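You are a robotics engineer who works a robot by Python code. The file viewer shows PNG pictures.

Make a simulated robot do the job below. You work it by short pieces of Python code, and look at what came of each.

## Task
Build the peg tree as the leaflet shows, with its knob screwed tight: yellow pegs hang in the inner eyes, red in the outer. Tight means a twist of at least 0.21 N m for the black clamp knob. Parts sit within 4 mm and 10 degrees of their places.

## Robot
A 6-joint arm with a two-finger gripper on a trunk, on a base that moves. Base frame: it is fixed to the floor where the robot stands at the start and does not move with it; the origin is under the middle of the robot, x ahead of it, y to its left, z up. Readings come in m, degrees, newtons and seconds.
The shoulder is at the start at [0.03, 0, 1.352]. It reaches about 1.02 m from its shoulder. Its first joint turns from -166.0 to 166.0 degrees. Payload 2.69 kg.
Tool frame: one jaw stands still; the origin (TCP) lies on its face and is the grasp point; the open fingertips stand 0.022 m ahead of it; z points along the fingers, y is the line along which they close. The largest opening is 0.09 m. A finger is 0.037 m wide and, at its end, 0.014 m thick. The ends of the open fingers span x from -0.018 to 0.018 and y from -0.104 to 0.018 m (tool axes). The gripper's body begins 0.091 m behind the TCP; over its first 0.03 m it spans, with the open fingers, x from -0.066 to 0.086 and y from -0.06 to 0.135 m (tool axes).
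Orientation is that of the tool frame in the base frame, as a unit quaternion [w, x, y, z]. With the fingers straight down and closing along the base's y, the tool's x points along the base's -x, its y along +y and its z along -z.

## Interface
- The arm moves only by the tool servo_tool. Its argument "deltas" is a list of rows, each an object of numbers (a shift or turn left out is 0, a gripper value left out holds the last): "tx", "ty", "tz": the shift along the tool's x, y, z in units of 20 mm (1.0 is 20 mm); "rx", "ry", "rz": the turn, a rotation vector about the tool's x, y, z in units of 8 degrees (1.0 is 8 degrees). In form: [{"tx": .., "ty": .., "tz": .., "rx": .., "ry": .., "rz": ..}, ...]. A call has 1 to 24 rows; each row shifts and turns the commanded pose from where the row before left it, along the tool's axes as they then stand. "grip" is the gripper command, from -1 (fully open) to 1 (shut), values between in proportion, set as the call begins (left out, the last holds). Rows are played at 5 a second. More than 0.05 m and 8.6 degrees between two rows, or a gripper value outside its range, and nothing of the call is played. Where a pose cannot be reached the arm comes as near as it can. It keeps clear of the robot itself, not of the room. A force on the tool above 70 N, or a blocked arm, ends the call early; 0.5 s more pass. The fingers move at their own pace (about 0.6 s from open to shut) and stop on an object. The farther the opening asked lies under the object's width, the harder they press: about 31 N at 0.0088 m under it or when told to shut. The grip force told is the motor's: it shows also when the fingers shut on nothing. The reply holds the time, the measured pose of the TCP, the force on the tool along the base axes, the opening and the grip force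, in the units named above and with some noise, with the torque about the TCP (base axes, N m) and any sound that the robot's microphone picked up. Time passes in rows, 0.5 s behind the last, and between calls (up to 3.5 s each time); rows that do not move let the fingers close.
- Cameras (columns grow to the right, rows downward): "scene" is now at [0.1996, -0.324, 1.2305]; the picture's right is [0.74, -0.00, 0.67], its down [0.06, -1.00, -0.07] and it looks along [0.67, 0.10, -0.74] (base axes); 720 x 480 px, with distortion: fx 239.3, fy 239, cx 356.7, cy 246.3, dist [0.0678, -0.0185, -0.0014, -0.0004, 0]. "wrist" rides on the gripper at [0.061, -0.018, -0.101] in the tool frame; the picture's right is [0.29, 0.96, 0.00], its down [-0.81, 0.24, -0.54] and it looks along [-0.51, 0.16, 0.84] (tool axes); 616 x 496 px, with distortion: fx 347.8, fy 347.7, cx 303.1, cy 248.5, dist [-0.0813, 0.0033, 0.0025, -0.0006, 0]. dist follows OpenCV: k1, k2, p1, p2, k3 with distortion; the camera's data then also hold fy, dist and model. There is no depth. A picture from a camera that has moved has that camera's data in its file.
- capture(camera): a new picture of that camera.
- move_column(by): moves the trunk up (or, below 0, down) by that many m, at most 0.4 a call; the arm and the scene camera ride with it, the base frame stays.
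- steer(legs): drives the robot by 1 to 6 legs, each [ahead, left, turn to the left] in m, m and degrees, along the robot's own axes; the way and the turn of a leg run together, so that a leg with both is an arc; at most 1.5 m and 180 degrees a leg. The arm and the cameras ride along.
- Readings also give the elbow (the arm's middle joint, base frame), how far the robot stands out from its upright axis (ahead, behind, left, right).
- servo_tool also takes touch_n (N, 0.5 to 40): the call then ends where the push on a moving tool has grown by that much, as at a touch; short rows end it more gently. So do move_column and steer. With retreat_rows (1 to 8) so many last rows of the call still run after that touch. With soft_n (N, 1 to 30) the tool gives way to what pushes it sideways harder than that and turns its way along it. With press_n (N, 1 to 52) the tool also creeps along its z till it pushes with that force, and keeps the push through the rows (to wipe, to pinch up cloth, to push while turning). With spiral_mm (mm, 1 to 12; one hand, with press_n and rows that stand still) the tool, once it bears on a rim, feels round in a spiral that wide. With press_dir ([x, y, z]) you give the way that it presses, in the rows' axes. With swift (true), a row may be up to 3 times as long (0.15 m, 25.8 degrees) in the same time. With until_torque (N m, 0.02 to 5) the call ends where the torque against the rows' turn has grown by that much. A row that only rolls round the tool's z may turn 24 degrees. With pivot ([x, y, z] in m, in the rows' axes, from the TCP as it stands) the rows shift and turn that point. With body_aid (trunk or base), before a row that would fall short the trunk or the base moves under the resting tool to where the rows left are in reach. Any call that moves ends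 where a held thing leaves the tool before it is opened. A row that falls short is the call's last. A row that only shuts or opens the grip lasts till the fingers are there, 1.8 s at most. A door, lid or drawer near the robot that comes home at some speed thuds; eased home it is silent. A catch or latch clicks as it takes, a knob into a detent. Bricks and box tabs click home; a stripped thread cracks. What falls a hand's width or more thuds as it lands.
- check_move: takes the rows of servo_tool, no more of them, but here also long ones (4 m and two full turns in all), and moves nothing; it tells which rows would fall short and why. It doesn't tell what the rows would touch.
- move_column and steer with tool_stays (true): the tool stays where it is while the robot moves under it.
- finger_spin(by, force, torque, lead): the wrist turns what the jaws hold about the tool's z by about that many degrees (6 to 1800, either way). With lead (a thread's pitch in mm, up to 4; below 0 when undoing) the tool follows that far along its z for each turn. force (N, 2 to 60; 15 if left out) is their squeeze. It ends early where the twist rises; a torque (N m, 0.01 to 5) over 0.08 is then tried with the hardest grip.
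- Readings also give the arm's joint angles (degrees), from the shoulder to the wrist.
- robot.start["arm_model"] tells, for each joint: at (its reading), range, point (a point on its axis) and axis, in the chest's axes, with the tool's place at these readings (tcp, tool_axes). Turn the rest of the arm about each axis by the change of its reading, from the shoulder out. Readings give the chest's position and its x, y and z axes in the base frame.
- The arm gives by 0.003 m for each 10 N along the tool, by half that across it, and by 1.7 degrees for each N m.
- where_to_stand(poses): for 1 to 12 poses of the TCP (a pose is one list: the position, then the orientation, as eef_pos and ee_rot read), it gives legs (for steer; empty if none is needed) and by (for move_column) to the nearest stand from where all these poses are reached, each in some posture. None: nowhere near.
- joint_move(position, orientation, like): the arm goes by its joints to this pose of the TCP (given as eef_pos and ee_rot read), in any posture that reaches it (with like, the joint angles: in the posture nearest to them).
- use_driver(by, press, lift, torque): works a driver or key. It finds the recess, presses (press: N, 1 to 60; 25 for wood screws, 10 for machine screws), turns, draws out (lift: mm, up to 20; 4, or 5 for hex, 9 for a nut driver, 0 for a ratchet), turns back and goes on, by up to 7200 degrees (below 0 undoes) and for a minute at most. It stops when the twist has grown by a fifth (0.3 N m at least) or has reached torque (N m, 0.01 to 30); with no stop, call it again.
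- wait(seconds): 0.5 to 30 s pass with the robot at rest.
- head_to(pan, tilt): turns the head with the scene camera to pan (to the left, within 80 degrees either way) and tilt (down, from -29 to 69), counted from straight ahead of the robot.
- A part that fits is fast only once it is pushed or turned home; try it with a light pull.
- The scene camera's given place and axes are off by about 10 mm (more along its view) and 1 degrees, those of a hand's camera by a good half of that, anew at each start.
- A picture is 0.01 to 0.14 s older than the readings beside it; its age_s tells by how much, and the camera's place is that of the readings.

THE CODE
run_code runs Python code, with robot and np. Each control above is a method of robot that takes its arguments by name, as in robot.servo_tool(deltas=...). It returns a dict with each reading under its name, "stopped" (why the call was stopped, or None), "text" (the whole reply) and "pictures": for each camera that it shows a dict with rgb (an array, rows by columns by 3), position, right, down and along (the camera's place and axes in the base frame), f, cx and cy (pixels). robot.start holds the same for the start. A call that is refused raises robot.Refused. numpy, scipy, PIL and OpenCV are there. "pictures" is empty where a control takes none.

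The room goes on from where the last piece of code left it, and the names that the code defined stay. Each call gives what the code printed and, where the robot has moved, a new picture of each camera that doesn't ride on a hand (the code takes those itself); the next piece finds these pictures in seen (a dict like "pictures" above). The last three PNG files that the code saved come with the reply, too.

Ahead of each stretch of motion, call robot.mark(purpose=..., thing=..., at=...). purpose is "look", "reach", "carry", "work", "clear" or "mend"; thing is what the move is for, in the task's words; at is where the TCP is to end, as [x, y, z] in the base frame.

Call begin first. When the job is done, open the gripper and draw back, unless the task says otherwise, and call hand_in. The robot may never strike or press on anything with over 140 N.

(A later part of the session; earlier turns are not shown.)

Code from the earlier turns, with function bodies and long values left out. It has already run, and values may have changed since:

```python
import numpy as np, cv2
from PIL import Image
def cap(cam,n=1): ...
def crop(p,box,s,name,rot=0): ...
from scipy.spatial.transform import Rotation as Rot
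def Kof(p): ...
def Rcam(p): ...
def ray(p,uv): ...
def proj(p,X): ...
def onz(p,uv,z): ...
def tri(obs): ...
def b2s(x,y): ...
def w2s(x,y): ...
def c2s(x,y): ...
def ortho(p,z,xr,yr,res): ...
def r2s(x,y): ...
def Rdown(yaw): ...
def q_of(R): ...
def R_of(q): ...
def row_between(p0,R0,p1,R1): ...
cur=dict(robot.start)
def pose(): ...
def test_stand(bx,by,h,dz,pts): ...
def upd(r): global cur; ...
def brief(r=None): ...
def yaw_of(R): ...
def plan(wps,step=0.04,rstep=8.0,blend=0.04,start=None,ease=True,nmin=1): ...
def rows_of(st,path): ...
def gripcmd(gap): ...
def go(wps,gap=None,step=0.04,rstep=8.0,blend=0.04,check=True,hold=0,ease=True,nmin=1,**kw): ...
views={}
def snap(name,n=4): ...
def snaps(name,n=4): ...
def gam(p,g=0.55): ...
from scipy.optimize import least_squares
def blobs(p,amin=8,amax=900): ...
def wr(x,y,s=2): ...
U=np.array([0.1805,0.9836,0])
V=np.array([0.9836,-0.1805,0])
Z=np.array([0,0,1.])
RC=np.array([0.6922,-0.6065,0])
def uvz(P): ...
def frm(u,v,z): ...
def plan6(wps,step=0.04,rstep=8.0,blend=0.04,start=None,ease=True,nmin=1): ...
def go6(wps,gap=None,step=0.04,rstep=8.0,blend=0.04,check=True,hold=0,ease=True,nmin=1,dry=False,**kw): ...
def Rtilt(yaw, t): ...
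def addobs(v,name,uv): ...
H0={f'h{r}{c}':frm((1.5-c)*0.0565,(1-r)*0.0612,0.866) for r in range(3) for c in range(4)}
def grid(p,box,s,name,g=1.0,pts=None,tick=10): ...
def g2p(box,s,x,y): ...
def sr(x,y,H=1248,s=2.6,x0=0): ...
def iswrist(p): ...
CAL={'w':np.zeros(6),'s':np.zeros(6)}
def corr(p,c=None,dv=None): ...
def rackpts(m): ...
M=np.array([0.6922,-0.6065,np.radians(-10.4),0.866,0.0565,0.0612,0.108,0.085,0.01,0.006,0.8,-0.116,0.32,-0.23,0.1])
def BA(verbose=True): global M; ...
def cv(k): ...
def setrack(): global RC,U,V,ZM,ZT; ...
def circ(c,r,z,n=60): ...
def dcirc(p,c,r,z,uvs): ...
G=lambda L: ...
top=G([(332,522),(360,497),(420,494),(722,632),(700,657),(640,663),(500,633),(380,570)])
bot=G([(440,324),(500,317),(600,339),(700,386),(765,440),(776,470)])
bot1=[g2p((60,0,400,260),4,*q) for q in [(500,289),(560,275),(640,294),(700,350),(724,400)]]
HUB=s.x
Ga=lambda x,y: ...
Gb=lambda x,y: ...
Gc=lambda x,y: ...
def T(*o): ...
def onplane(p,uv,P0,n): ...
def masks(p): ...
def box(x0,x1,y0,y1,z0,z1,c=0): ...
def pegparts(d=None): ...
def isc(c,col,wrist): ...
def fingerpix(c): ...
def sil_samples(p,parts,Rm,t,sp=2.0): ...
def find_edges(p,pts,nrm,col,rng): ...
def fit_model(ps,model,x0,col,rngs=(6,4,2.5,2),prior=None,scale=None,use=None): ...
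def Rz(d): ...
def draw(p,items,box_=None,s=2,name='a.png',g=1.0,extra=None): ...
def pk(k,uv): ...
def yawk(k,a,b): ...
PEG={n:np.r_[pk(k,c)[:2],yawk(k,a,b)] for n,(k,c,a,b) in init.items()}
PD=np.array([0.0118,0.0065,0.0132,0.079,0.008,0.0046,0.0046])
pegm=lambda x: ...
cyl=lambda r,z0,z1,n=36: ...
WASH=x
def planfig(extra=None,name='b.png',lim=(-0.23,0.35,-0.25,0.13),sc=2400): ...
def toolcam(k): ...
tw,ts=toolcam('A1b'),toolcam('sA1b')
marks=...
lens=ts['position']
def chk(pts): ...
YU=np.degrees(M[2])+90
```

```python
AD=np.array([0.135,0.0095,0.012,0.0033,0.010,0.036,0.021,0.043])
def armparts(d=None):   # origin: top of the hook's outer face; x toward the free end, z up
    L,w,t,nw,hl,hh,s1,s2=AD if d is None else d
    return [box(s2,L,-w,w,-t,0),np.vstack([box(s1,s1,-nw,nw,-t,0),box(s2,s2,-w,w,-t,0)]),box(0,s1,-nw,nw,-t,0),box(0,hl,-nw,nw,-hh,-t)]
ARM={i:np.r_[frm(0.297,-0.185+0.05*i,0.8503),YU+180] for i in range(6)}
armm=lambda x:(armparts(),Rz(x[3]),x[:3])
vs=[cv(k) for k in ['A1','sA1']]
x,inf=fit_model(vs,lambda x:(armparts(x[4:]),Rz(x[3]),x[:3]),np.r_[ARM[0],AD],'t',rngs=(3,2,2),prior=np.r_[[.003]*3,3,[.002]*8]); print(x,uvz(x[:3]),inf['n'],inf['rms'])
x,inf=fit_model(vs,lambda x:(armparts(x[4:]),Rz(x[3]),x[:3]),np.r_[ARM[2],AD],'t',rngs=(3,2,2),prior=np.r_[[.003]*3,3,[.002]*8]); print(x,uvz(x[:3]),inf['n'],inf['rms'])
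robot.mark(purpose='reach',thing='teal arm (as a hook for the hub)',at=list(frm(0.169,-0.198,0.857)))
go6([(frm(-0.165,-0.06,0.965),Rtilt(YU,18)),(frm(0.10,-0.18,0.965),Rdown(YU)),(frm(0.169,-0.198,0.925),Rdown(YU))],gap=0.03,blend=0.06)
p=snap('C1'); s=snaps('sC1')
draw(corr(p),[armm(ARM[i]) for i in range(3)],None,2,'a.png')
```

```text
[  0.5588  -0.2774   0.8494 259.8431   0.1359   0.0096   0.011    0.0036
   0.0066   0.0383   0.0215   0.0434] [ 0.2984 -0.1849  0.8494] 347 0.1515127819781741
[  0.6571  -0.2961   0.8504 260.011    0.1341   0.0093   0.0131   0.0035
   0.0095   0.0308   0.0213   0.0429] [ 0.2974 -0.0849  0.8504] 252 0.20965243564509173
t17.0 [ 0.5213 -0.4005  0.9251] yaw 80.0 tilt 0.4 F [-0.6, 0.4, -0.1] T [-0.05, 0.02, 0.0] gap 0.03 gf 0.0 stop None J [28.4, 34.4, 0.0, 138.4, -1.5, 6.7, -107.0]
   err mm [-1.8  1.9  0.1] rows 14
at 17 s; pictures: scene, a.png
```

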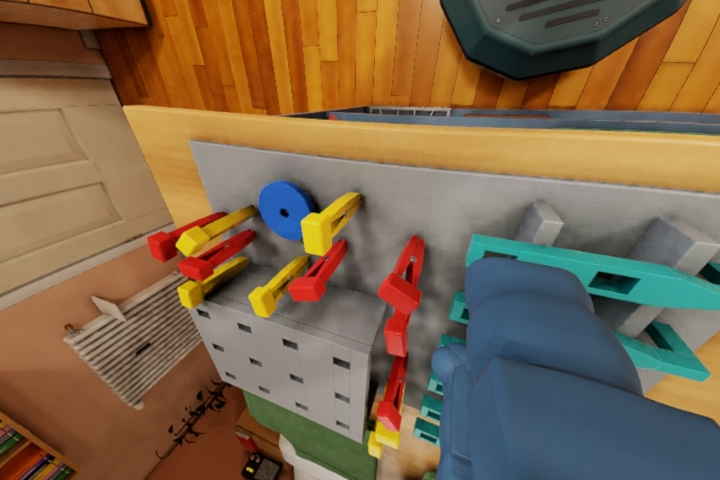

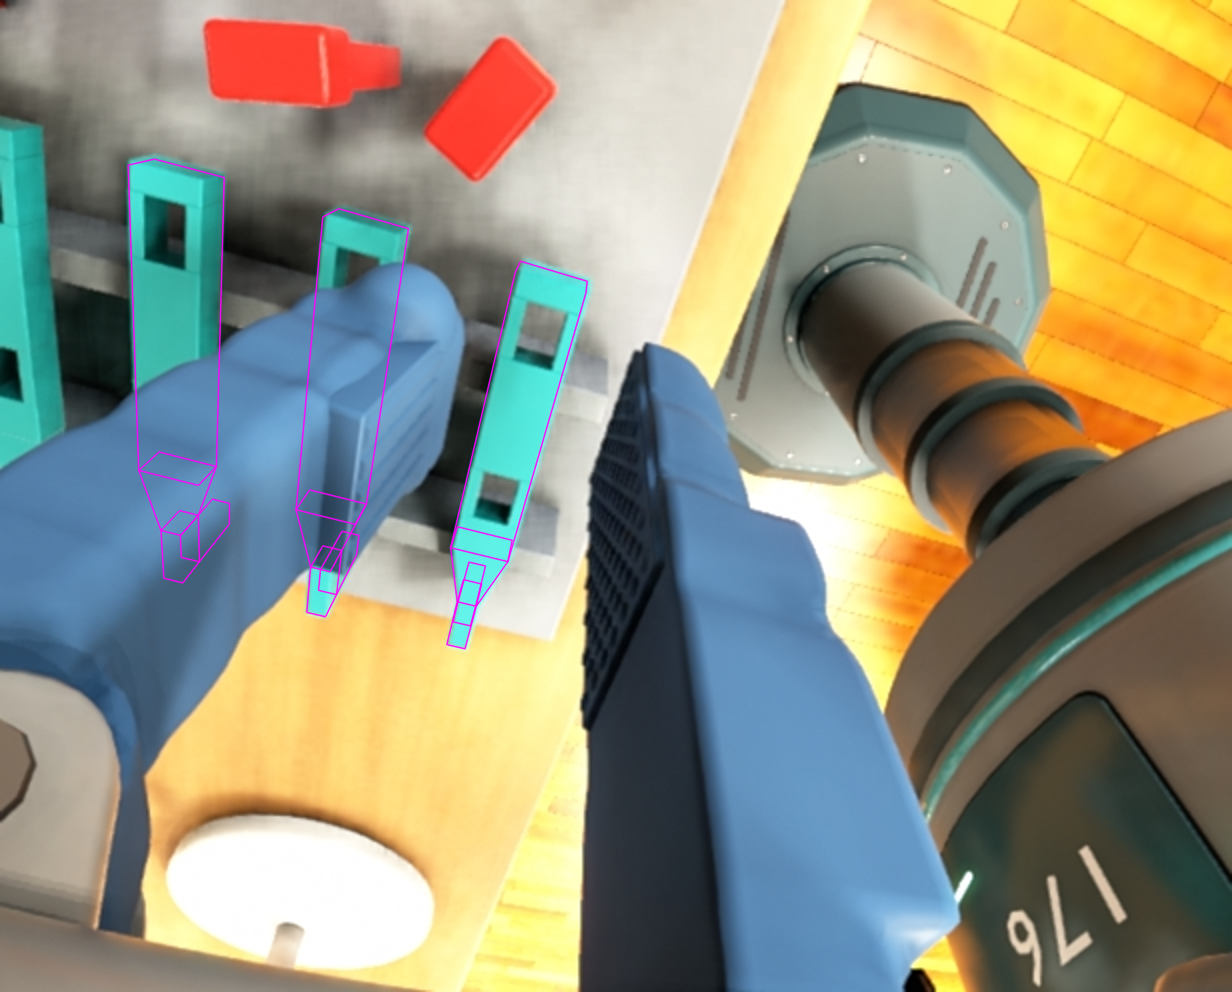

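```python
for k in ['W0','W1','A1','A1b','A2','B1','B2','C1']:
    v=views[k]; print(k,(v['R'].T@(v['position']-v['tcp'])*1000).round(1), np.degrees(Rot.from_matrix(v['R'].T@Rcam(v)).as_rotvec()).round(2))
tw=toolcam('C1')
for xy in [(437,342),(362,412),(330,405),(405,264),(463,320),(300,300),(215,360),(120,410),(0,478)]:
    print(xy,onplane(tw,wr(616*2-xy[0],496*2-xy[1]),np.array([0.0137,0,0]),np.array([1.,0,0])),onplane(tw,wr(616*2-xy[0],496*2-xy[1]),np.array([0.017,0,0]),np.array([1.,0,0])))
for xy in [(440,455),(352,545)]:
    print(xy,onplane(tw,wr(616*2-xy[0],496*2-xy[1]),np.array([-0.0137,0,0]),np.array([1.,0,0])))
grid(views['C1'],(0,110,360,400),3.6,'a.png',g=0.9); grid(views['sC1'],(400,300,520,480),6,'b.png',g=0.6)
print(cur['text'])
```

```text
W0 [  61.3  -19.6 -100.1] [-27.95 -20.75  71.24]
W1 [  60.8  -15.7 -100.7] [-27.81 -20.53  71.29]
A1 [  60.9  -17.1 -101.4] [-27.81 -20.79  71.11]
A1b [  60.9  -16.9 -101.4] [-27.79 -20.82  71.22]
A2 [  61.3  -16.  -100.2] [-28.   -20.83  71.25]
B1 [ 60.5 -16.6 -99.9] [-27.9  -20.65  71.26]
B2 [  60.7  -16.8 -100. ] [-27.87 -20.86  71.13]
C1 [  60.9  -15.4 -101.3] [-27.75 -20.86  71.21]
(437, 342) [ 0.0137 -0.0302  0.003 ] [ 0.017  -0.0291 -0.0049]
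(362, 412) [ 0.0137 -0.0339 -0.0258] [ 0.017  -0.0325 -0.0316]
(330, 405) [ 0.0137 -0.0379 -0.0261] [ 0.017  -0.0362 -0.0319]
(405, 264) [ 0.0137 -0.0446  0.0387] [ 0.017  -0.0425  0.0282]
(463, 320) [ 0.0137 -0.0282  0.0161] [ 0.017  -0.0273  0.0073]
(300, 300) [ 0.0137 -0.0536  0.0052] [ 0.017  -0.0508 -0.0029]
(215, 360) [ 0.0137 -0.0546 -0.0221] [ 0.017  -0.0517 -0.0281]
(120, 410) [ 0.0137 -0.0574 -0.0387] [ 0.017  -0.0543 -0.0436]
(0, 478) [ 0.0137 -0.0597 -0.0544] [ 0.017  -0.0565 -0.0582]
(440, 455) [-0.0137 -0.0272  0.0136]
(352, 545) [-0.0137 -0.0345 -0.0192]
time_s: 17.0
eef_pos: [0.5213, -0.4005, 0.9251]
ee_rot: [-0.001, -0.643, 0.766, -0.003]
contact_force: [-0.6, 0.4, -0.1]
wrist_torque: [-0.05, 0.02, 0.0]
finger_gap: 0.03
grip_force: 0.0
joint angles: [28.4, 34.4, 0.0, 138.4, -1.5, 6.7, -107.0]
elbow: [0.4391, -0.3575, 1.5311]
joints allow a turn about the tool's z of: [280.0, -60.0]
trunk travel left (down, up): [-0.285, 0.255]
robot x, y, heading: [0.1837, -0.2336, -0.1]
stands out: [0.402, 0.27, 0.27, 0.27]
chest position: [0.1847, -0.2335, 1.2178]
chest axes: [[1.0, -0.0027, -0.0024], [0.0027, 1.0, 0.0009], [0.0024, -0.0009, 1.0]]
head pan, tilt: [20.0, 31.9]
at 17 s; pictures: a.png, b.png
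```

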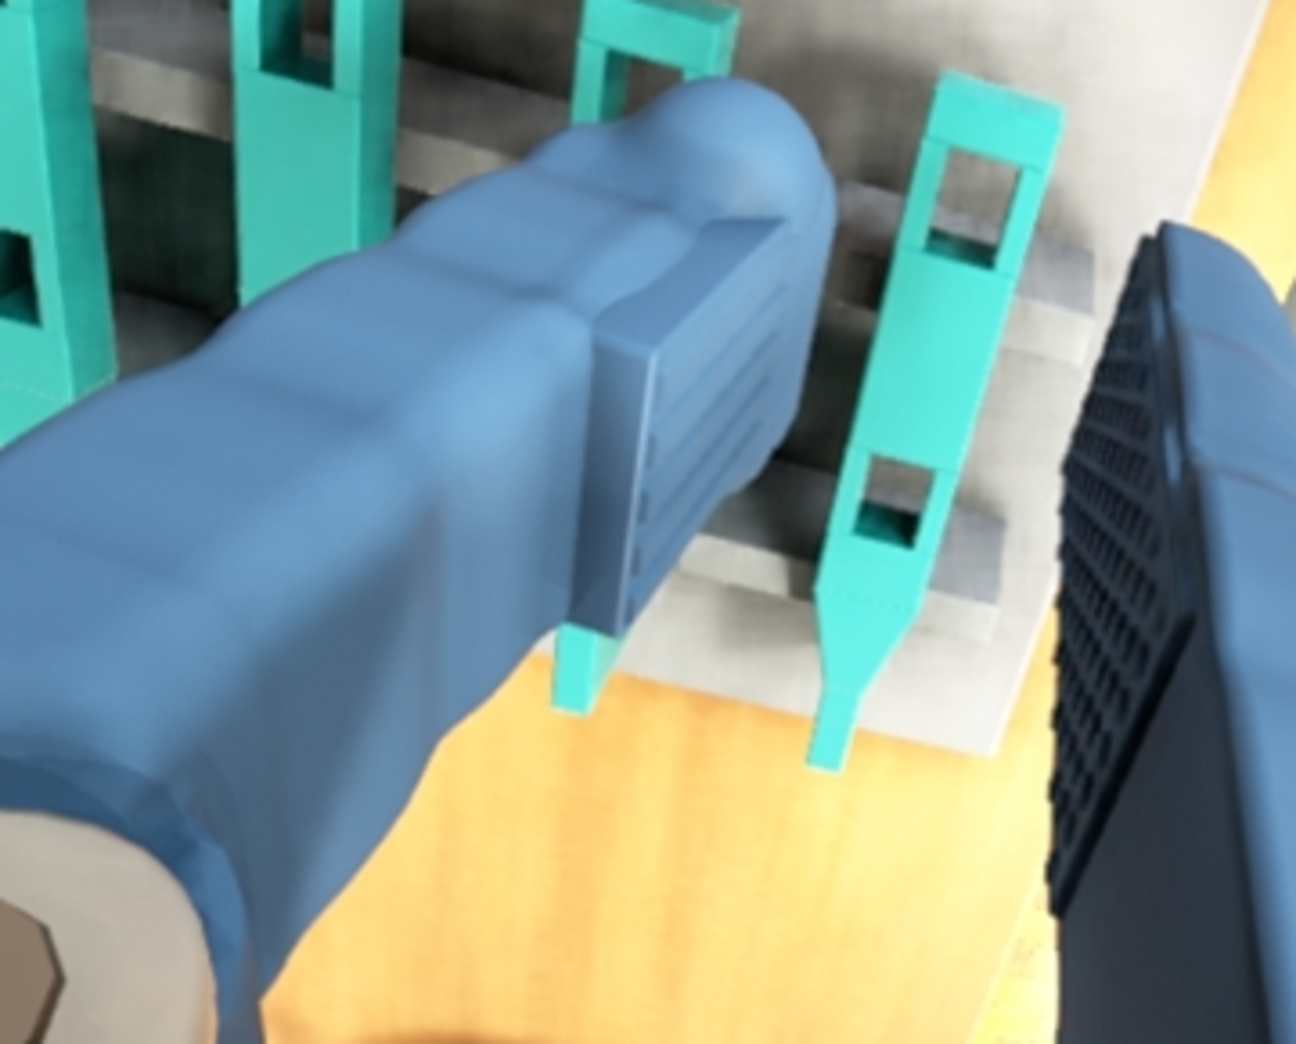

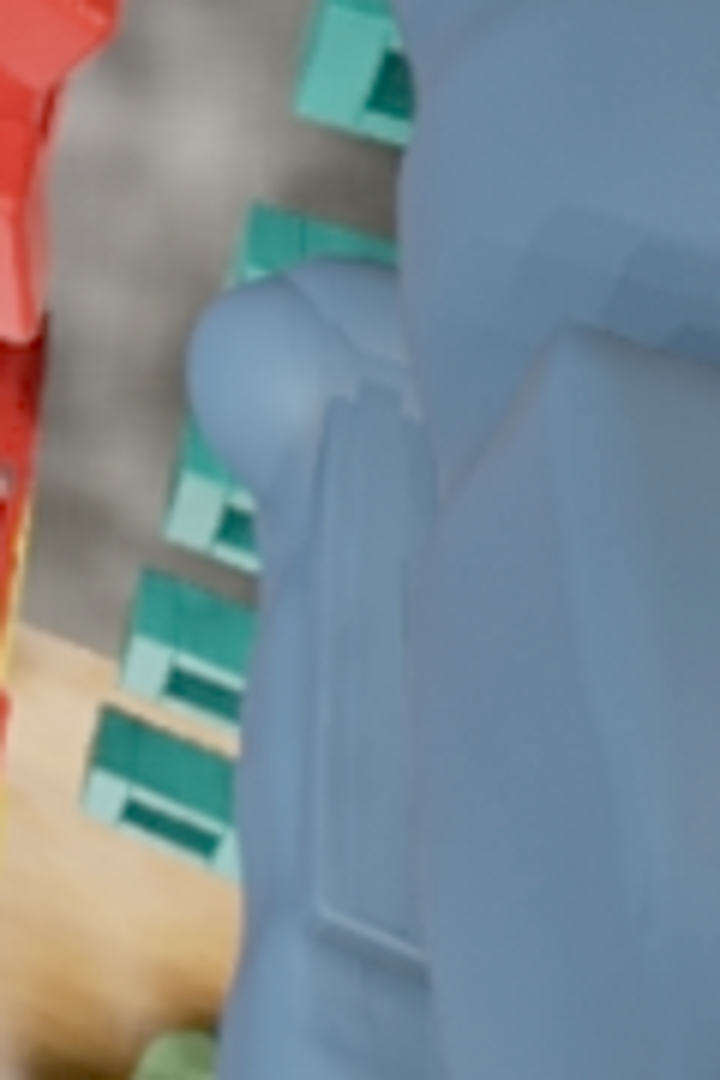

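```python
import copy
RAW={k:dict(v) for k,v in views.items()}
def meanmount(ks,pos):
    return np.array(pos),Rot.from_matrix([RAW[k]['R'].T@Rcam(RAW[k]) for k in ks]).mean().as_matrix()
MW=meanmount(['W0','W1','A1','A1b','A2','B1','B2','C1'],[0.061,-0.018,-0.101])
def rel_scene(ks,kw):
    out=[]
    for a,b in zip(ks,kw):
        Rt=Rcam(RAW[b])@MW[1].T; out.append(MW[0]+Rt.T@(RAW[a]['position']-RAW[b]['position']))
    print(np.array(out)*1000); return np.mean(out,0)
k1=['S0','S1','sA1']; k2=['sA1b','sA2','sB1','sB2','sC1']
MS={1:meanmount(k1,rel_scene(k1,['W0','W1','A1'])),2:meanmount(k2,rel_scene(k2,['A1b','A2','B1','B2','C1']))}
def remount(p,m):
    R=p['R']; p['position']=p['tcp']+R@m[0]; Rc=R@m[1]; p['right'],p['down'],p['along']=Rc[:,0],Rc[:,1],Rc[:,2]; return p
for k in views: remount(views[k],MW if iswrist(views[k]) else MS[1 if k in k1 else 2])
addobs('C1','mFL',(553/2-.5,640/2-.5)); addobs('sC1','mFR',(191,141))
for k in ['sC1']:
    for q in blobs(views[k]):
        P=onz(corr(views[k]),q[:2],ZT); RP=rackpts(M); n=min(H0,key=lambda n:np.linalg.norm(RP[n]-P))
        if np.linalg.norm(RP[n]-P)<0.012 and q[2]>20: addobs(k,n,q[:2])
CAL0=copy.deepcopy(CAL); M0=M.copy()
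BA(); setrack()
for k in ['A1b','sA1b']: q=corr(views[k]); print(views[k]['R'].T@(q['position']-views[k]['tcp']))
```

```text
[[-69.1788 125.7172 -87.6787]
 [-69.9283 124.2715 -87.4176]
 [-69.4572 124.4548 -86.553 ]]
[[ 34.4618  55.3874 -65.8025]
 [ 34.9002  54.8582 -66.9103]
 [ 36.2519  54.6661 -67.6909]
 [ 35.4419  55.147  -67.8445]
 [ 35.6776  54.3647 -66.2381]]
A1 rms 0.37 max tFR 1.1 dv [-0.2  0.2 -0.3] [-0.1  -0.01  0.06]
A1b rms 0.08 max h03 0.1 dv [-0.2 -0.1  0.1] [-0.01  0.   -0.  ]
A2 rms 0.57 max tBL 1.5 dv [-0.1  0.  -0. ] [0.07 0.   0.03]
B1 rms 0.50 max bFRi 1.6 dv [ 0.5 -0.5  0.7] [-0.03 -0.    0.02]
B2 rms 0.33 max mFR 0.8 dv [0.2 0.6 0.3] [ 0.05  0.04 -0.07]
C1 rms 0.07 max mFL 0.1 dv [ 0.2 -0.2 -0.2] [-0.02 -0.01 -0.01]
S1 rms 0.08 max h12 0.2 dv [0.1 0.1 0.1] [ 0.02 -0.02  0.01]
W1 rms 0.27 max mFL 0.7 dv [-0.   1.  -0.2] [ 0.05 -0.   -0.  ]
sA1 rms 0.60 max tFL 1.9 dv [ 0.3 -0.3 -0.8] [ 0.01 -0.03 -0.03]
sA1b rms 0.30 max mFR 0.6 dv [-0.  -0.6  0. ] [-0.06  0.01  0.03]
sA2 rms 0.62 max tBL 2.3 dv [ 0.3  0.1 -1. ] [-0.07 -0.07 -0.07]
sB1 rms 0.39 max mBR 1.3 dv [-0.3 -0.6  0.7] [-0.04  0.04 -0.02]
sC1 rms 0.64 max mFR 3.0 dv [-1.   0.3  0.3] [-0.06  0.13  0.09]
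M [ 0.6883 -0.6043 -0.177   0.8777  0.0551  0.0601  0.106   0.0847  0.0102
  0.0073  0.8085 -0.1109  0.3238 -0.2237  0.1039] -10.138992727111642
sdM [0.4188 0.4215 1.2772 0.6794 0.0992 0.1107 0.2157 0.1759 0.2983 0.1582
 0.7275 0.3597 0.717  0.3989 0.5193]
w [ 0.8  5.  -3.2] [-0.06  0.24 -0.14] sd [0.6 0.7 0.7] [0.07 0.08 0.07]
s [ -0.5  -8.9 -13. ] [-0.15  0.52 -1.1 ] sd [0.5 0.7 0.7] [0.08 0.07 0.08]
[ 0.0588 -0.0165 -0.1063]
[ 0.0337  0.0693 -0.073 ]
at 17 s; pictures: none, as the robot has not moved
```

```python
HEAD=2
def snap(name,n=4):
    p=cap('wrist',n); p['tcp'],p['R']=pose(); p['gap']=cur['finger_gap']; RAW[name]=dict(p); views[name]=remount(p,MW); return corr(p)
def snaps(name,n=4):
    p=cap('scene',n); p['tcp'],p['R']=pose(); p['gap']=cur['finger_gap']; RAW[name]=dict(p); views[name]=remount(p,MS[HEAD]); return corr(p)
def both(name): return snap(name),snaps('s'+name)
YU=np.degrees(M[2])+90
p=cv('B2')
s=least_squares(lambda x:np.r_[dcirc(p,x,x[2],x[3],top),dcirc(p,x,x[2],ZM,bot),dcirc(cv('B1'),x,x[2],ZM,bot1)],HUB,diff_step=1e-3,x_scale=0.001); HUB=s.x; print('hub',HUB,uvz([*HUB[:2],0]))
vs=[cv(k) for k in ['A1','A2','B1','sA1','sA1b','sA2','sB1','C1','sC1']]
for n in PEG: PEG[n],inf=fit_model(vs,pegm,PEG[n],n[0].lower(),prior=np.r_[.01,.01,30],rngs=(3,2))
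x,inf=fit_model([cv(k) for k in ['A1','sA1','C1','sC1']],lambda x:(armparts(x[4:]),Rz(x[3]),x[:3]),np.r_[ARM[0],AD],'t',rngs=(3,2,2),prior=np.r_[[.003]*3,3,[.002]*8]); print(x,uvz(x[:3]),inf['n'],inf['rms'])
x,inf=fit_model([cv(k) for k in ['C1','sC1']],armm,ARM[0],'t',rngs=(3,2,2),prior=np.r_[[.003]*3,3]); print(x,uvz(x[:3]),inf['n'],inf['rms'])
ARM[0]=x
print({n:uvz([*PEG[n][:2],0])[:2] for n in ['R1','R2','R6']}, uvz(pose()[0]))
```

```text
hub [ 0.71   -0.6572  0.0293  0.838 ] [-0.0483  0.0307  0.    ]
[  0.5588  -0.2787   0.851  259.8852   0.1353   0.0095   0.0121   0.0037
   0.0074   0.0387   0.0208   0.0431] [ 0.2976 -0.1848  0.851 ] 793 0.30545280385858364
[  0.5592  -0.279    0.8505 259.7461] [ 0.2975 -0.1844  0.8505] 442 0.32415759983272835
{'R1': array([ 0.1255, -0.164 ]), 'R2': array([ 0.1277, -0.123 ]), 'R6': array([ 0.1325, -0.0109])} [ 0.1712 -0.2003  0.9251]
at 17 s; pictures: none, as the robot has not moved
```

```python
def wp(u,v,z,yaw): return tuple(frm(u,v,z))+(yaw,)
def grip(g=1.0,n=1):
    r=upd(robot.servo_tool(deltas=[dict(tx=0.0)]*n,grip=g)); brief(); return r
go([wp(0.169,-0.1965,0.89,YU),wp(0.169,-0.196,0.847,YU)],gap=0.026,step=0.02,blend=0.01,touch_n=6)
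w,s=both('C2')
draw(w,[armm(ARM[i]) for i in range(2)],(100,30,480,400),3,'a.png')
```

```text
t20.6 [ 0.5245 -0.4055  0.8475] yaw 79.9 tilt 0.3 F [-0.8, 0.1, -0.3] T [-0.01, -0.02, -0.01] gap 0.0259 gf 0.1 stop None J [28.4, 47.7, 0.0, 133.8, 4.9, -1.3, -113.2]
   err mm [-0.6 -2.1  0.5] rows 6
at 21 s; pictures: scene, a.png
```

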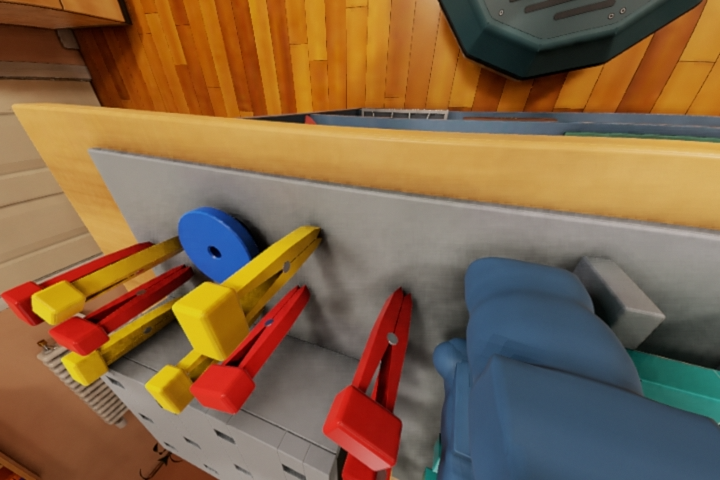

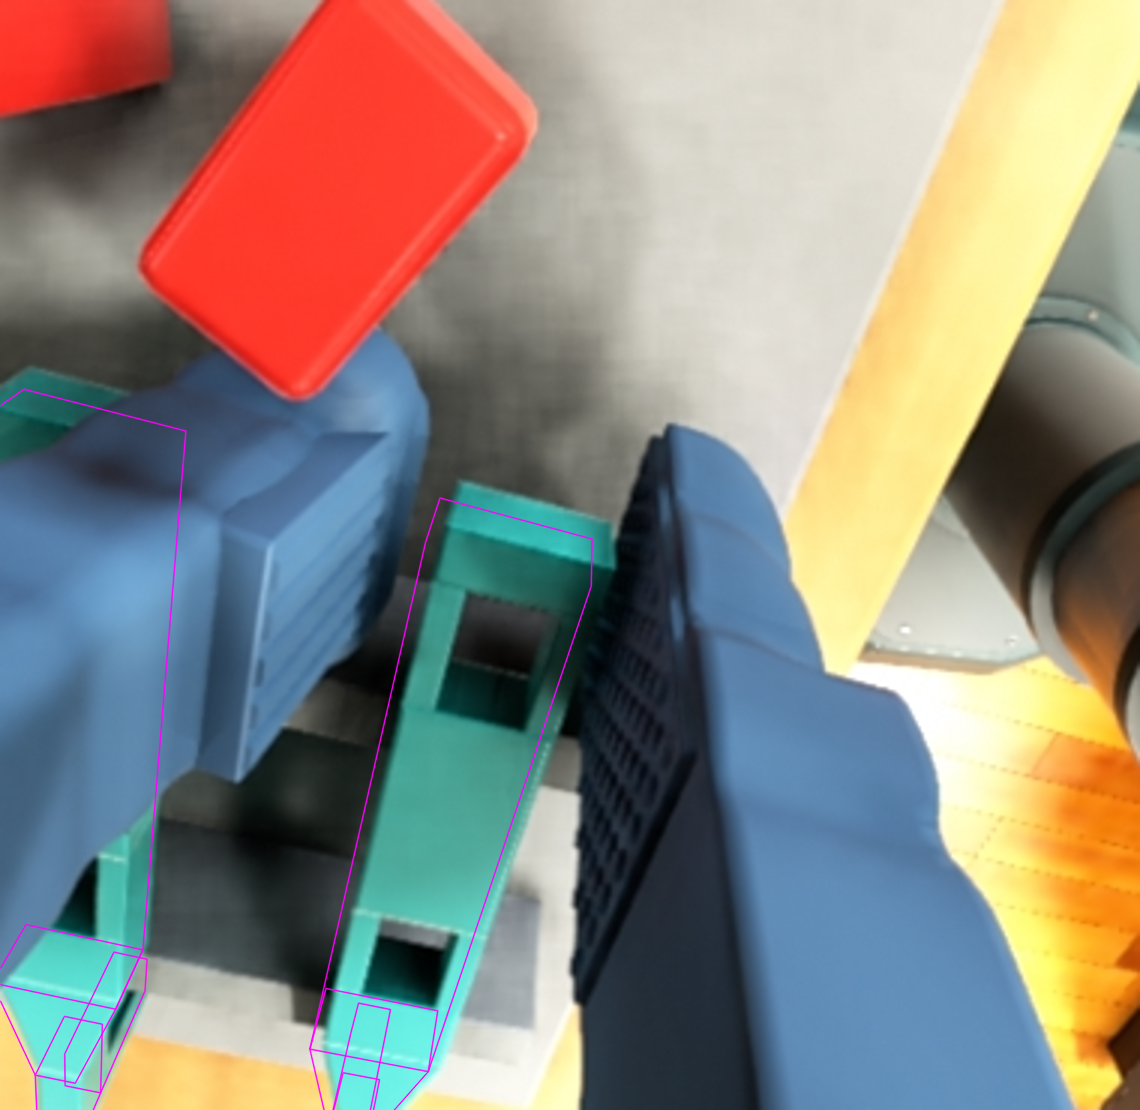

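```python
x,inf=fit_model([w],lambda x:(armparts(),Rz(x[3]),x[:3]),ARM[0],'t',rngs=(9,5,3,2),prior=np.r_[[.003]*2,0.001,3]); print(x,(x-ARM[0])*1000,inf['n'],inf['rms'])
pg,inf=fit_model([w,s],lambda x:(pegparts(),Rz(x[3]),x[:3]),np.r_[PEG['R1'][:2],ZM+PD[3],PEG['R1'][2]],'r',rngs=(12,8,5,3,2),prior=np.r_[[.004]*3,10]); print((pg-np.r_[PEG['R1'][:2],ZM+PD[3],PEG['R1'][2]])*1000,inf['n'],inf['rms'])
for k in ['C1','C2']:
    print(k,'raw cam - eef based',(RAW[k]['position']-views[k]['position'])*1000, np.degrees(Rot.from_matrix(Rcam(RAW[k])@Rcam(views[k]).T).as_rotvec()))
r=robot.check_move(deltas=[dict(tx=0.)]); print(r)
print(cur['text'])
```

```text
[  0.5569  -0.282    0.8515 259.6396] [  -2.2482   -2.9981    0.9558 -106.5002] 280 0.22322217677333844
[  -1.7598   -1.9506    0.6985 -289.439 ] 348 0.5083672713374111
C1 raw cam - eef based [-2.5228  0.5011  0.3137] [-0.0143 -0.1318 -0.0311]
C2 raw cam - eef based [ 0.2511  3.4666 -0.5275] [-0.0043  0.0888 -0.0753]
{'stopped': None, 'text': 'every row is in reach', 'every row is in reach': '', 'pictures': {}}
time_s: 20.6
eef_pos: [0.5245, -0.4055, 0.8475]
ee_rot: [-0.002, -0.642, 0.767, 0.002]
contact_force: [-0.8, 0.1, -0.3]
wrist_torque: [-0.01, -0.02, -0.01]
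finger_gap: 0.0259
grip_force: 0.1
joint angles: [28.4, 47.7, 0.0, 133.8, 4.9, -1.3, -113.2]
elbow: [0.4979, -0.3885, 1.4622]
joints allow a turn about the tool's z of: [320.0, -130.0]
trunk travel left (down, up): [-0.285, 0.255]
robot x, y, heading: [0.1837, -0.2336, -0.1]
stands out: [0.422, 0.27, 0.27, 0.27]
chest position: [0.1849, -0.2339, 1.2178]
chest axes: [[1.0, -0.0026, -0.0026], [0.0026, 1.0, 0.0012], [0.0026, -0.0012, 1.0]]
head pan, tilt: [20.0, 31.9]
at 21 s; pictures: scene
```

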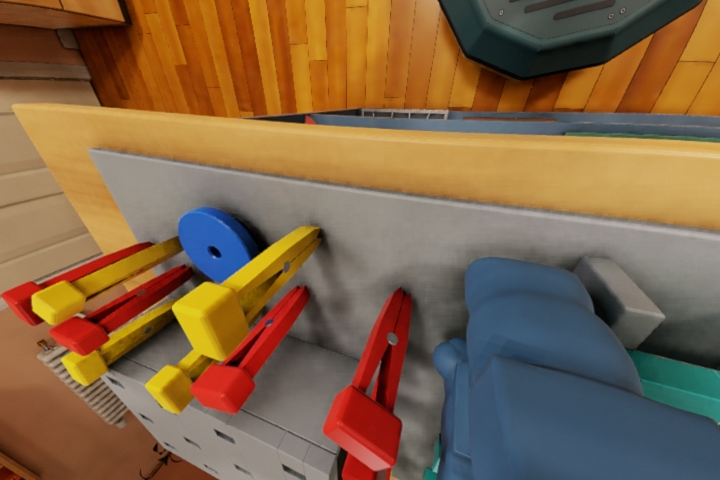

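```python
def toolpose_from_cam(p):
    Rt=Rcam(p)@MW[1].T; return p['position']-Rt@MW[0],Rt
print(toolpose_from_cam(RAW['C2'])[0])
robot.mark(purpose='reach',thing='teal arm (as a hook for the hub)',at=list(pose()[0]))
grip(1.0)
w,s=both('C3'); print(toolpose_from_cam(RAW['C3'])[0])
x2,inf=fit_model([w],lambda x:(armparts(),Rz(x[3]),x[:3]),x,'t',rngs=(9,5,3,2),prior=np.r_[[.003]*2,0.001,3]); print(x2,(x2-x)*1000,inf['n'],inf['rms'])
draw(w,[armm(x2)],(100,30,480,450),3,'a.png')
```

```text
[ 0.5247 -0.402   0.847 ]
t21.3 [ 0.5248 -0.4053  0.8475] yaw 79.9 tilt 0.3 F [-0.4, 0.0, -0.5] T [-0.01, -0.02, -0.02] gap 0.0181 gf 31.1 stop None J [28.3, 47.7, 0.0, 133.7, 5.1, -1.2, -113.3]
[ 0.525  -0.4018  0.8469]
[  0.5562  -0.2812   0.8514 258.9605] [  -0.7792    0.7577   -0.1377 -679.1151] 262 0.23294989153351206
at 21 s; pictures: scene, a.png
```

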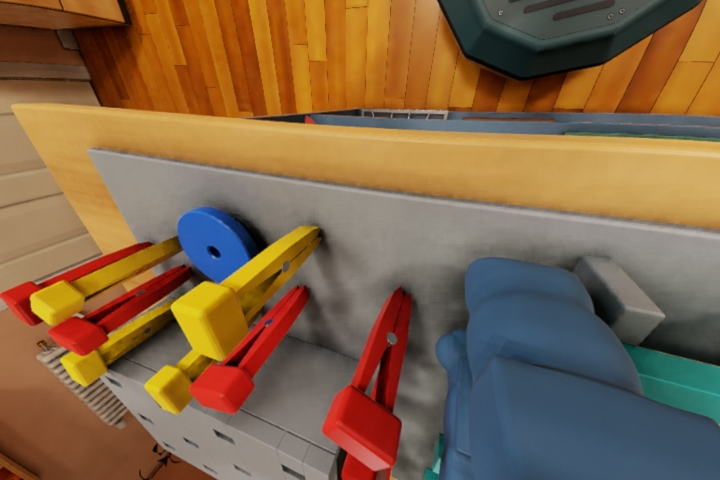

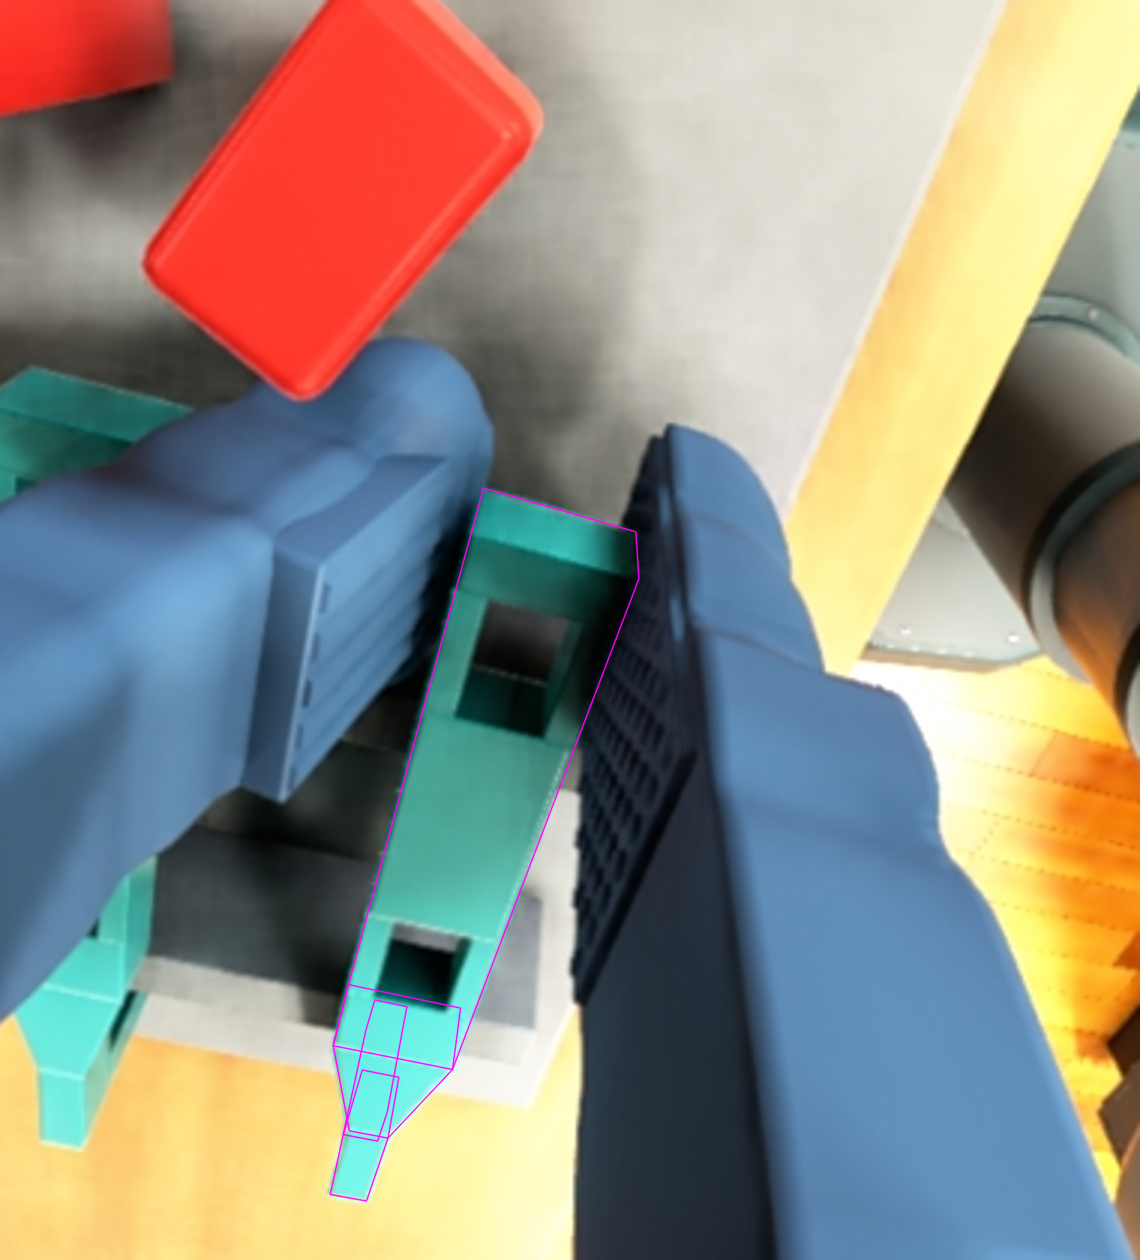

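```python
for k in RAW: views[k]=dict(RAW[k])
for k in views:
    kw=k if iswrist(views[k]) else {'S0':'W0','S1':'W1'}.get(k,k[1:])
    views[k]['tcp'],views[k]['R']=toolpose_from_cam(RAW[kw])
def pose():
    return toolpose_from_cam(robot.capture(camera='wrist')['pictures']['wrist'])
def snap(name,n=4):
    p=cap('wrist',n); p['tcp'],p['R']=toolpose_from_cam(p); p['gap']=cur['finger_gap']; views[name]=p; return corr(p)
def snaps(name,n=4):
    p=cap('scene',n); p['tcp'],p['R']=pose(); p['gap']=cur['finger_gap']; views[name]=p; return corr(p)
def brief(r=None):
    r=r or cur; p,R=pose()
    print('t%.1f'%r['time_s'],p,'yaw %.1f'%yaw_of(R),'lean',np.degrees(R[:2,2]).round(2),'F',r['contact_force'],'T',r['wrist_torque'],'gap',r['finger_gap'],'gf',r['grip_force'],'stop',r['stopped'],'J',r['joint angles'])
    ex=[l for l in r['text'].split('\n') if l.split(':')[0] not in ('time_s','eef_pos','ee_rot','contact_force','wrist_torque','finger_gap','grip_force','joint angles','elbow',"joints allow a turn about the tool's z of",'trunk travel left (down, up)','robot x, y, heading','stands out','chest position','chest axes','head pan, tilt')]
    if ex: print('   ',ex)
def run(st,path,gap=None,check=True,hold=0,dry=False,**kw):
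    rows=rows_of(st,path)+[dict(tx=0.0)]*hold
    if gap is not None: kw['grip']=gripcmd(gap)
    if check or dry:
        allr=rows if len(rows)<=24 else rows_of(st,path[1::2]+path[-1:])[:24]
        t=robot.check_move(deltas=allr)['text']
        if dry: print(len(rows),t); return
        if 'every row is in reach' not in t: raise RuntimeError('CHECK: '+t)
    for i in range(0,len(rows),24):
        r=upd(robot.servo_tool(deltas=rows[i:i+24],**kw))
        if r['stopped']: break
    brief(); print('   err mm',np.round((pose()[0]-path[-1][0])*1000,1),'rows',len(rows))
    return cur
def go(wps,step=0.04,rstep=8.0,blend=0.04,ease=True,nmin=1,**kw): return run(*plan(wps,step,rstep,blend,ease=ease,nmin=nmin),**kw)
def go6(wps,step=0.04,rstep=8.0,blend=0.04,ease=True,nmin=1,**kw): return run(*plan6(wps,step,rstep,blend,ease=ease,nmin=nmin),**kw)
CAL.update(copy.deepcopy(CAL0)); M=M0.copy(); BA(); setrack(); YU=np.degrees(M[2])+90
p=cv('B2')
s=least_squares(lambda x:np.r_[dcirc(p,x,x[2],x[3],top),dcirc(p,x,x[2],ZM,bot),dcirc(cv('B1'),x,x[2],ZM,bot1)],HUB,diff_step=1e-3,x_scale=0.001); HUB=s.x; print('hub',HUB,uvz([*HUB[:2],0]))
vs=[cv(k) for k in ['A1','A2','B1','sA1','sA1b','sA2','sB1','C1','sC1']]
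for n in PEG: PEG[n],inf=fit_model(vs,pegm,PEG[n],n[0].lower(),prior=np.r_[.01,.01,30],rngs=(3,2))
for ks in (['A1','sA1'],['C1'],['sC1'],['C2']):
    x,inf=fit_model([cv(k) for k in ks],armm,ARM[0],'t',rngs=(6,3,2,2),prior=np.r_[[.003]*2,0.001,3]); print(ks,x,uvz(x[:3]),inf['n'],inf['rms'])
def arm6(x): return armparts(),Rz(x[3])@Rot.from_euler('yx',x[4:6],degrees=True).as_matrix(),x[:3]
x,inf=fit_model([cv('C3'),cv('sC3')],arm6,np.r_[x,0,0],'t',rngs=(9,6,3,2,2),prior=np.r_[[.003]*2,0.002,3,2,3]); print(x,uvz(x[:3]),inf['n'],inf['rms'])
t,R=pose(); _,Ra,ta=arm6(x); print('hook top in tool',R.T@(ta-t),'end',R.T@(ta+Ra[:,0]*0.135-t),'axes',R.T@Ra); XA=x
```

```text
A1 rms 0.36 max tFR 1.0 dv [-0.1  0.8 -0.9] [-0.03  0.02  0.02]
A1b rms 0.07 max h01 0.1 dv [-0.2  0.6 -0.3] [0.04 0.04 0.03]
A2 rms 0.55 max tBL 1.4 dv [-0.1 -0.4 -0.1] [0.03 0.01 0.05]
B1 rms 0.51 max bFRi 1.7 dv [ 0.7 -1.   1.2] [-0.01 -0.05  0.02]
B2 rms 0.35 max mFR 1.0 dv [-0.   0.3  0.5] [ 0.02  0.12 -0.06]
C1 rms 0.13 max mFL 0.1 dv [ 0.5 -0.3 -0.3] [-0.04 -0.03 -0.03]
S1 rms 0.10 max h12 0.2 dv [-0.  -0.   0.2] [-0.   -0.02 -0.  ]
W1 rms 0.27 max mFL 0.8 dv [0.4 0.4 0.2] [-0.02 -0.12 -0.01]
sA1 rms 0.59 max tFL 1.8 dv [ 0.   0.2 -0.3] [ 0.06 -0.01 -0.01]
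sA1b rms 0.32 max mFR 0.6 dv [-0.2 -0.5  0. ] [-0.05  0.03  0.03]
sA2 rms 0.61 max tBL 2.3 dv [-0.1 -0.3 -0.8] [-0.09 -0.04 -0.04]
sB1 rms 0.40 max mBR 1.3 dv [-0.2 -0.3  0.6] [-0.02  0.04 -0.05]
sC1 rms 0.61 max mFR 2.8 dv [-0.6  0.6  0.1] [-0.02  0.15  0.13]
M [ 0.6883 -0.604  -0.1766  0.8771  0.0551  0.06    0.106   0.0847  0.0102
  0.0073  0.8078 -0.1108  0.3239 -0.2237  0.1041] -10.116175365965866
sdM [0.4195 0.4234 1.269  0.6725 0.0995 0.1107 0.2159 0.1767 0.3008 0.1585
 0.7249 0.3619 0.7256 0.3999 0.5048]
w [-0.4  4.3 -3.4] [-0.08  0.22 -0.15] sd [0.6 0.7 0.7] [0.08 0.08 0.07]
s [ -0.5  -7.8 -12.2] [-0.15  0.51 -1.11] sd [0.5 0.7 0.7] [0.08 0.07 0.08]
hub [ 0.7101 -0.6569  0.0293  0.8375] [-0.0483  0.0307  0.    ]
['A1', 'sA1'] [  0.5586  -0.2787   0.8507 259.9374] [ 0.2975 -0.1849  0.8507] 342 0.22652816732537776
['C1'] [  0.5589  -0.2801   0.8517 259.5994] [ 0.2961 -0.1843  0.8517] 238 0.19630231202662834
['sC1'] [  0.5575  -0.2787   0.8515 260.1526] [ 0.2973 -0.1859  0.8515] 205 0.15800294368915765
['C2'] [  0.5586  -0.2791   0.8508 259.5618] [ 0.2971 -0.1848  0.8508] 281 0.228303945038992
[  0.5578  -0.2785   0.8508 258.9145  -0.0761  -0.7896] [ 0.2976 -0.1856  0.8508] 262 0.25012922760941614
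hook top in tool [-0.1272 -0.0104 -0.004 ] end [ 0.0078 -0.0084 -0.0041] axes [[ 0.9999  0.015  -0.0009]
 [ 0.015  -0.9999 -0.0053]
 [-0.001   0.0053 -1.    ]]
at 21 s; pictures: none, as the robot has not moved
```

```python
HK=np.array([-0.1222,-0.0103,-0.004])
def hookwp(u,v,ztop,yaw): return tuple(frm(u,v,ztop)-Rdown(yaw)@HK)+(yaw,)
YR=YU-4.1
t,R=pose()
tgt=hookwp(-0.126,-0.022,0.857,YR)
robot.mark(purpose='carry',thing='teal arm (as a hook for the hub)',at=list(tgt[:3]))
go([(t[0],t[1],0.955,YU),hookwp(-0.135,-0.022,0.955,YR),hookwp(-0.13,-0.022,0.89,YR),tgt],blend=0.03)
w,s=both('D1')
t,R=pose(); x0=np.r_[t+R@np.array([-0.1272,-0.0104,-0.004]),yaw_of(R)+179.1,0,-0.8]
x,inf=fit_model([w,s],arm6,x0,'t',rngs=(6,3,2,2),prior=np.r_[[.002]*2,0.003,3,2,3]); print(x,uvz(x[:3]),inf['n'],inf['rms'])
_,Ra,ta=arm6(x); print('hook top in tool',R.T@(ta-t),'end',R.T@(ta+Ra[:,0]*0.135-t))
rackm=([box(-0.106,0.106,-0.0847,0.0847,ZT-0.0102,ZT)],np.c_[U,-V,Z],RC)
draw(w,[arm6(x),rackm,([cyl(0.0293,ZM,HUB[3])],np.eye(3),np.r_[HUB[:2],0])],None,2,'a.png')
```

```text
t25.6 [ 0.6044 -0.8417  0.8558] yaw 75.8 lean [ 0.11 -0.28] F [-0.2, 0.7, -0.7] T [-0.04, -0.02, 0.02] gap 0.0181 gf 31.1 stop None J [57.0, 73.7, 0.0, 54.1, 0.0, 51.6, -133.0]
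   err mm [-0.1 -1.6  2.8] rows 18
[  0.6455  -0.7198   0.8592 255.2586   0.4601  -1.0365] [-0.1215 -0.0218  0.8592] 261 0.28747409466556617
hook top in tool [-0.1283 -0.0099 -0.0039] end [ 0.0067 -0.0086 -0.0023]
at 26 s; pictures: scene, a.png
```

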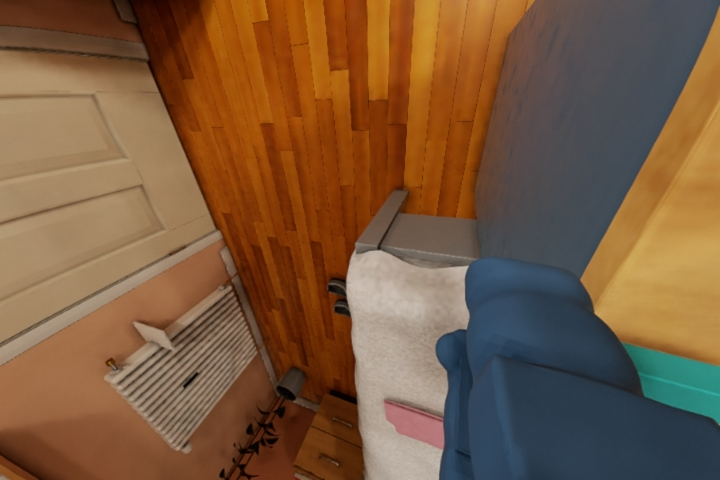

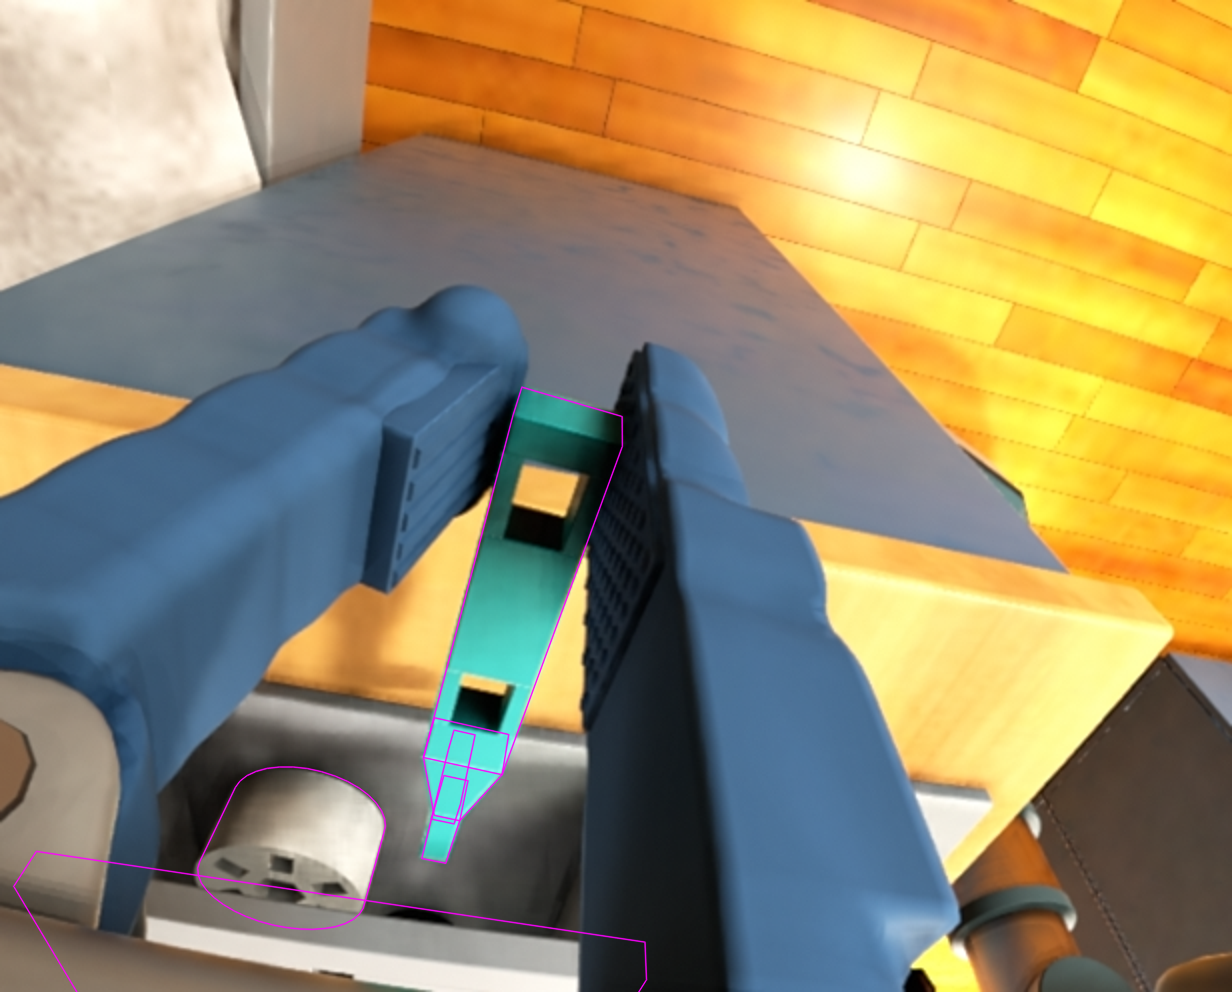

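```python
HK=np.array([-0.1227,-0.0101,-0.004])
tgt=hookwp(-0.0105,0.034,0.857,YR)
robot.mark(purpose='work',thing='hub (draw it out from under the rack)',at=list(tgt[:3]))
go([hookwp(-0.10,-0.020,0.857,YR),hookwp(-0.0105,-0.011,0.857,YR),tgt],step=0.012,blend=0.012,touch_n=4,ease=False)
w,s=both('D2')
t,R=pose(); print('hook at',uvz(t+R@HK))
draw(w,[rackm,([cyl(0.0293,ZM,HUB[3])],np.eye(3),np.r_[HUB[:2],0])],None,2,'a.png')
```

```text
t32.3 [ 0.6797 -0.7367  0.8536] yaw 76.0 lean [0.14 0.3 ] F [-0.9, 0.4, -0.3] T [-0.04, -0.01, -0.02] gap 0.0181 gf 31.6 stop None J [47.1, 68.5, 0.0, 66.3, 0.4, 45.0, -123.4]
   err mm [-0.3  0.1  0.6] rows 14
hook at [-0.0104  0.0333  0.8583]
at 32 s; pictures: scene, a.png
```

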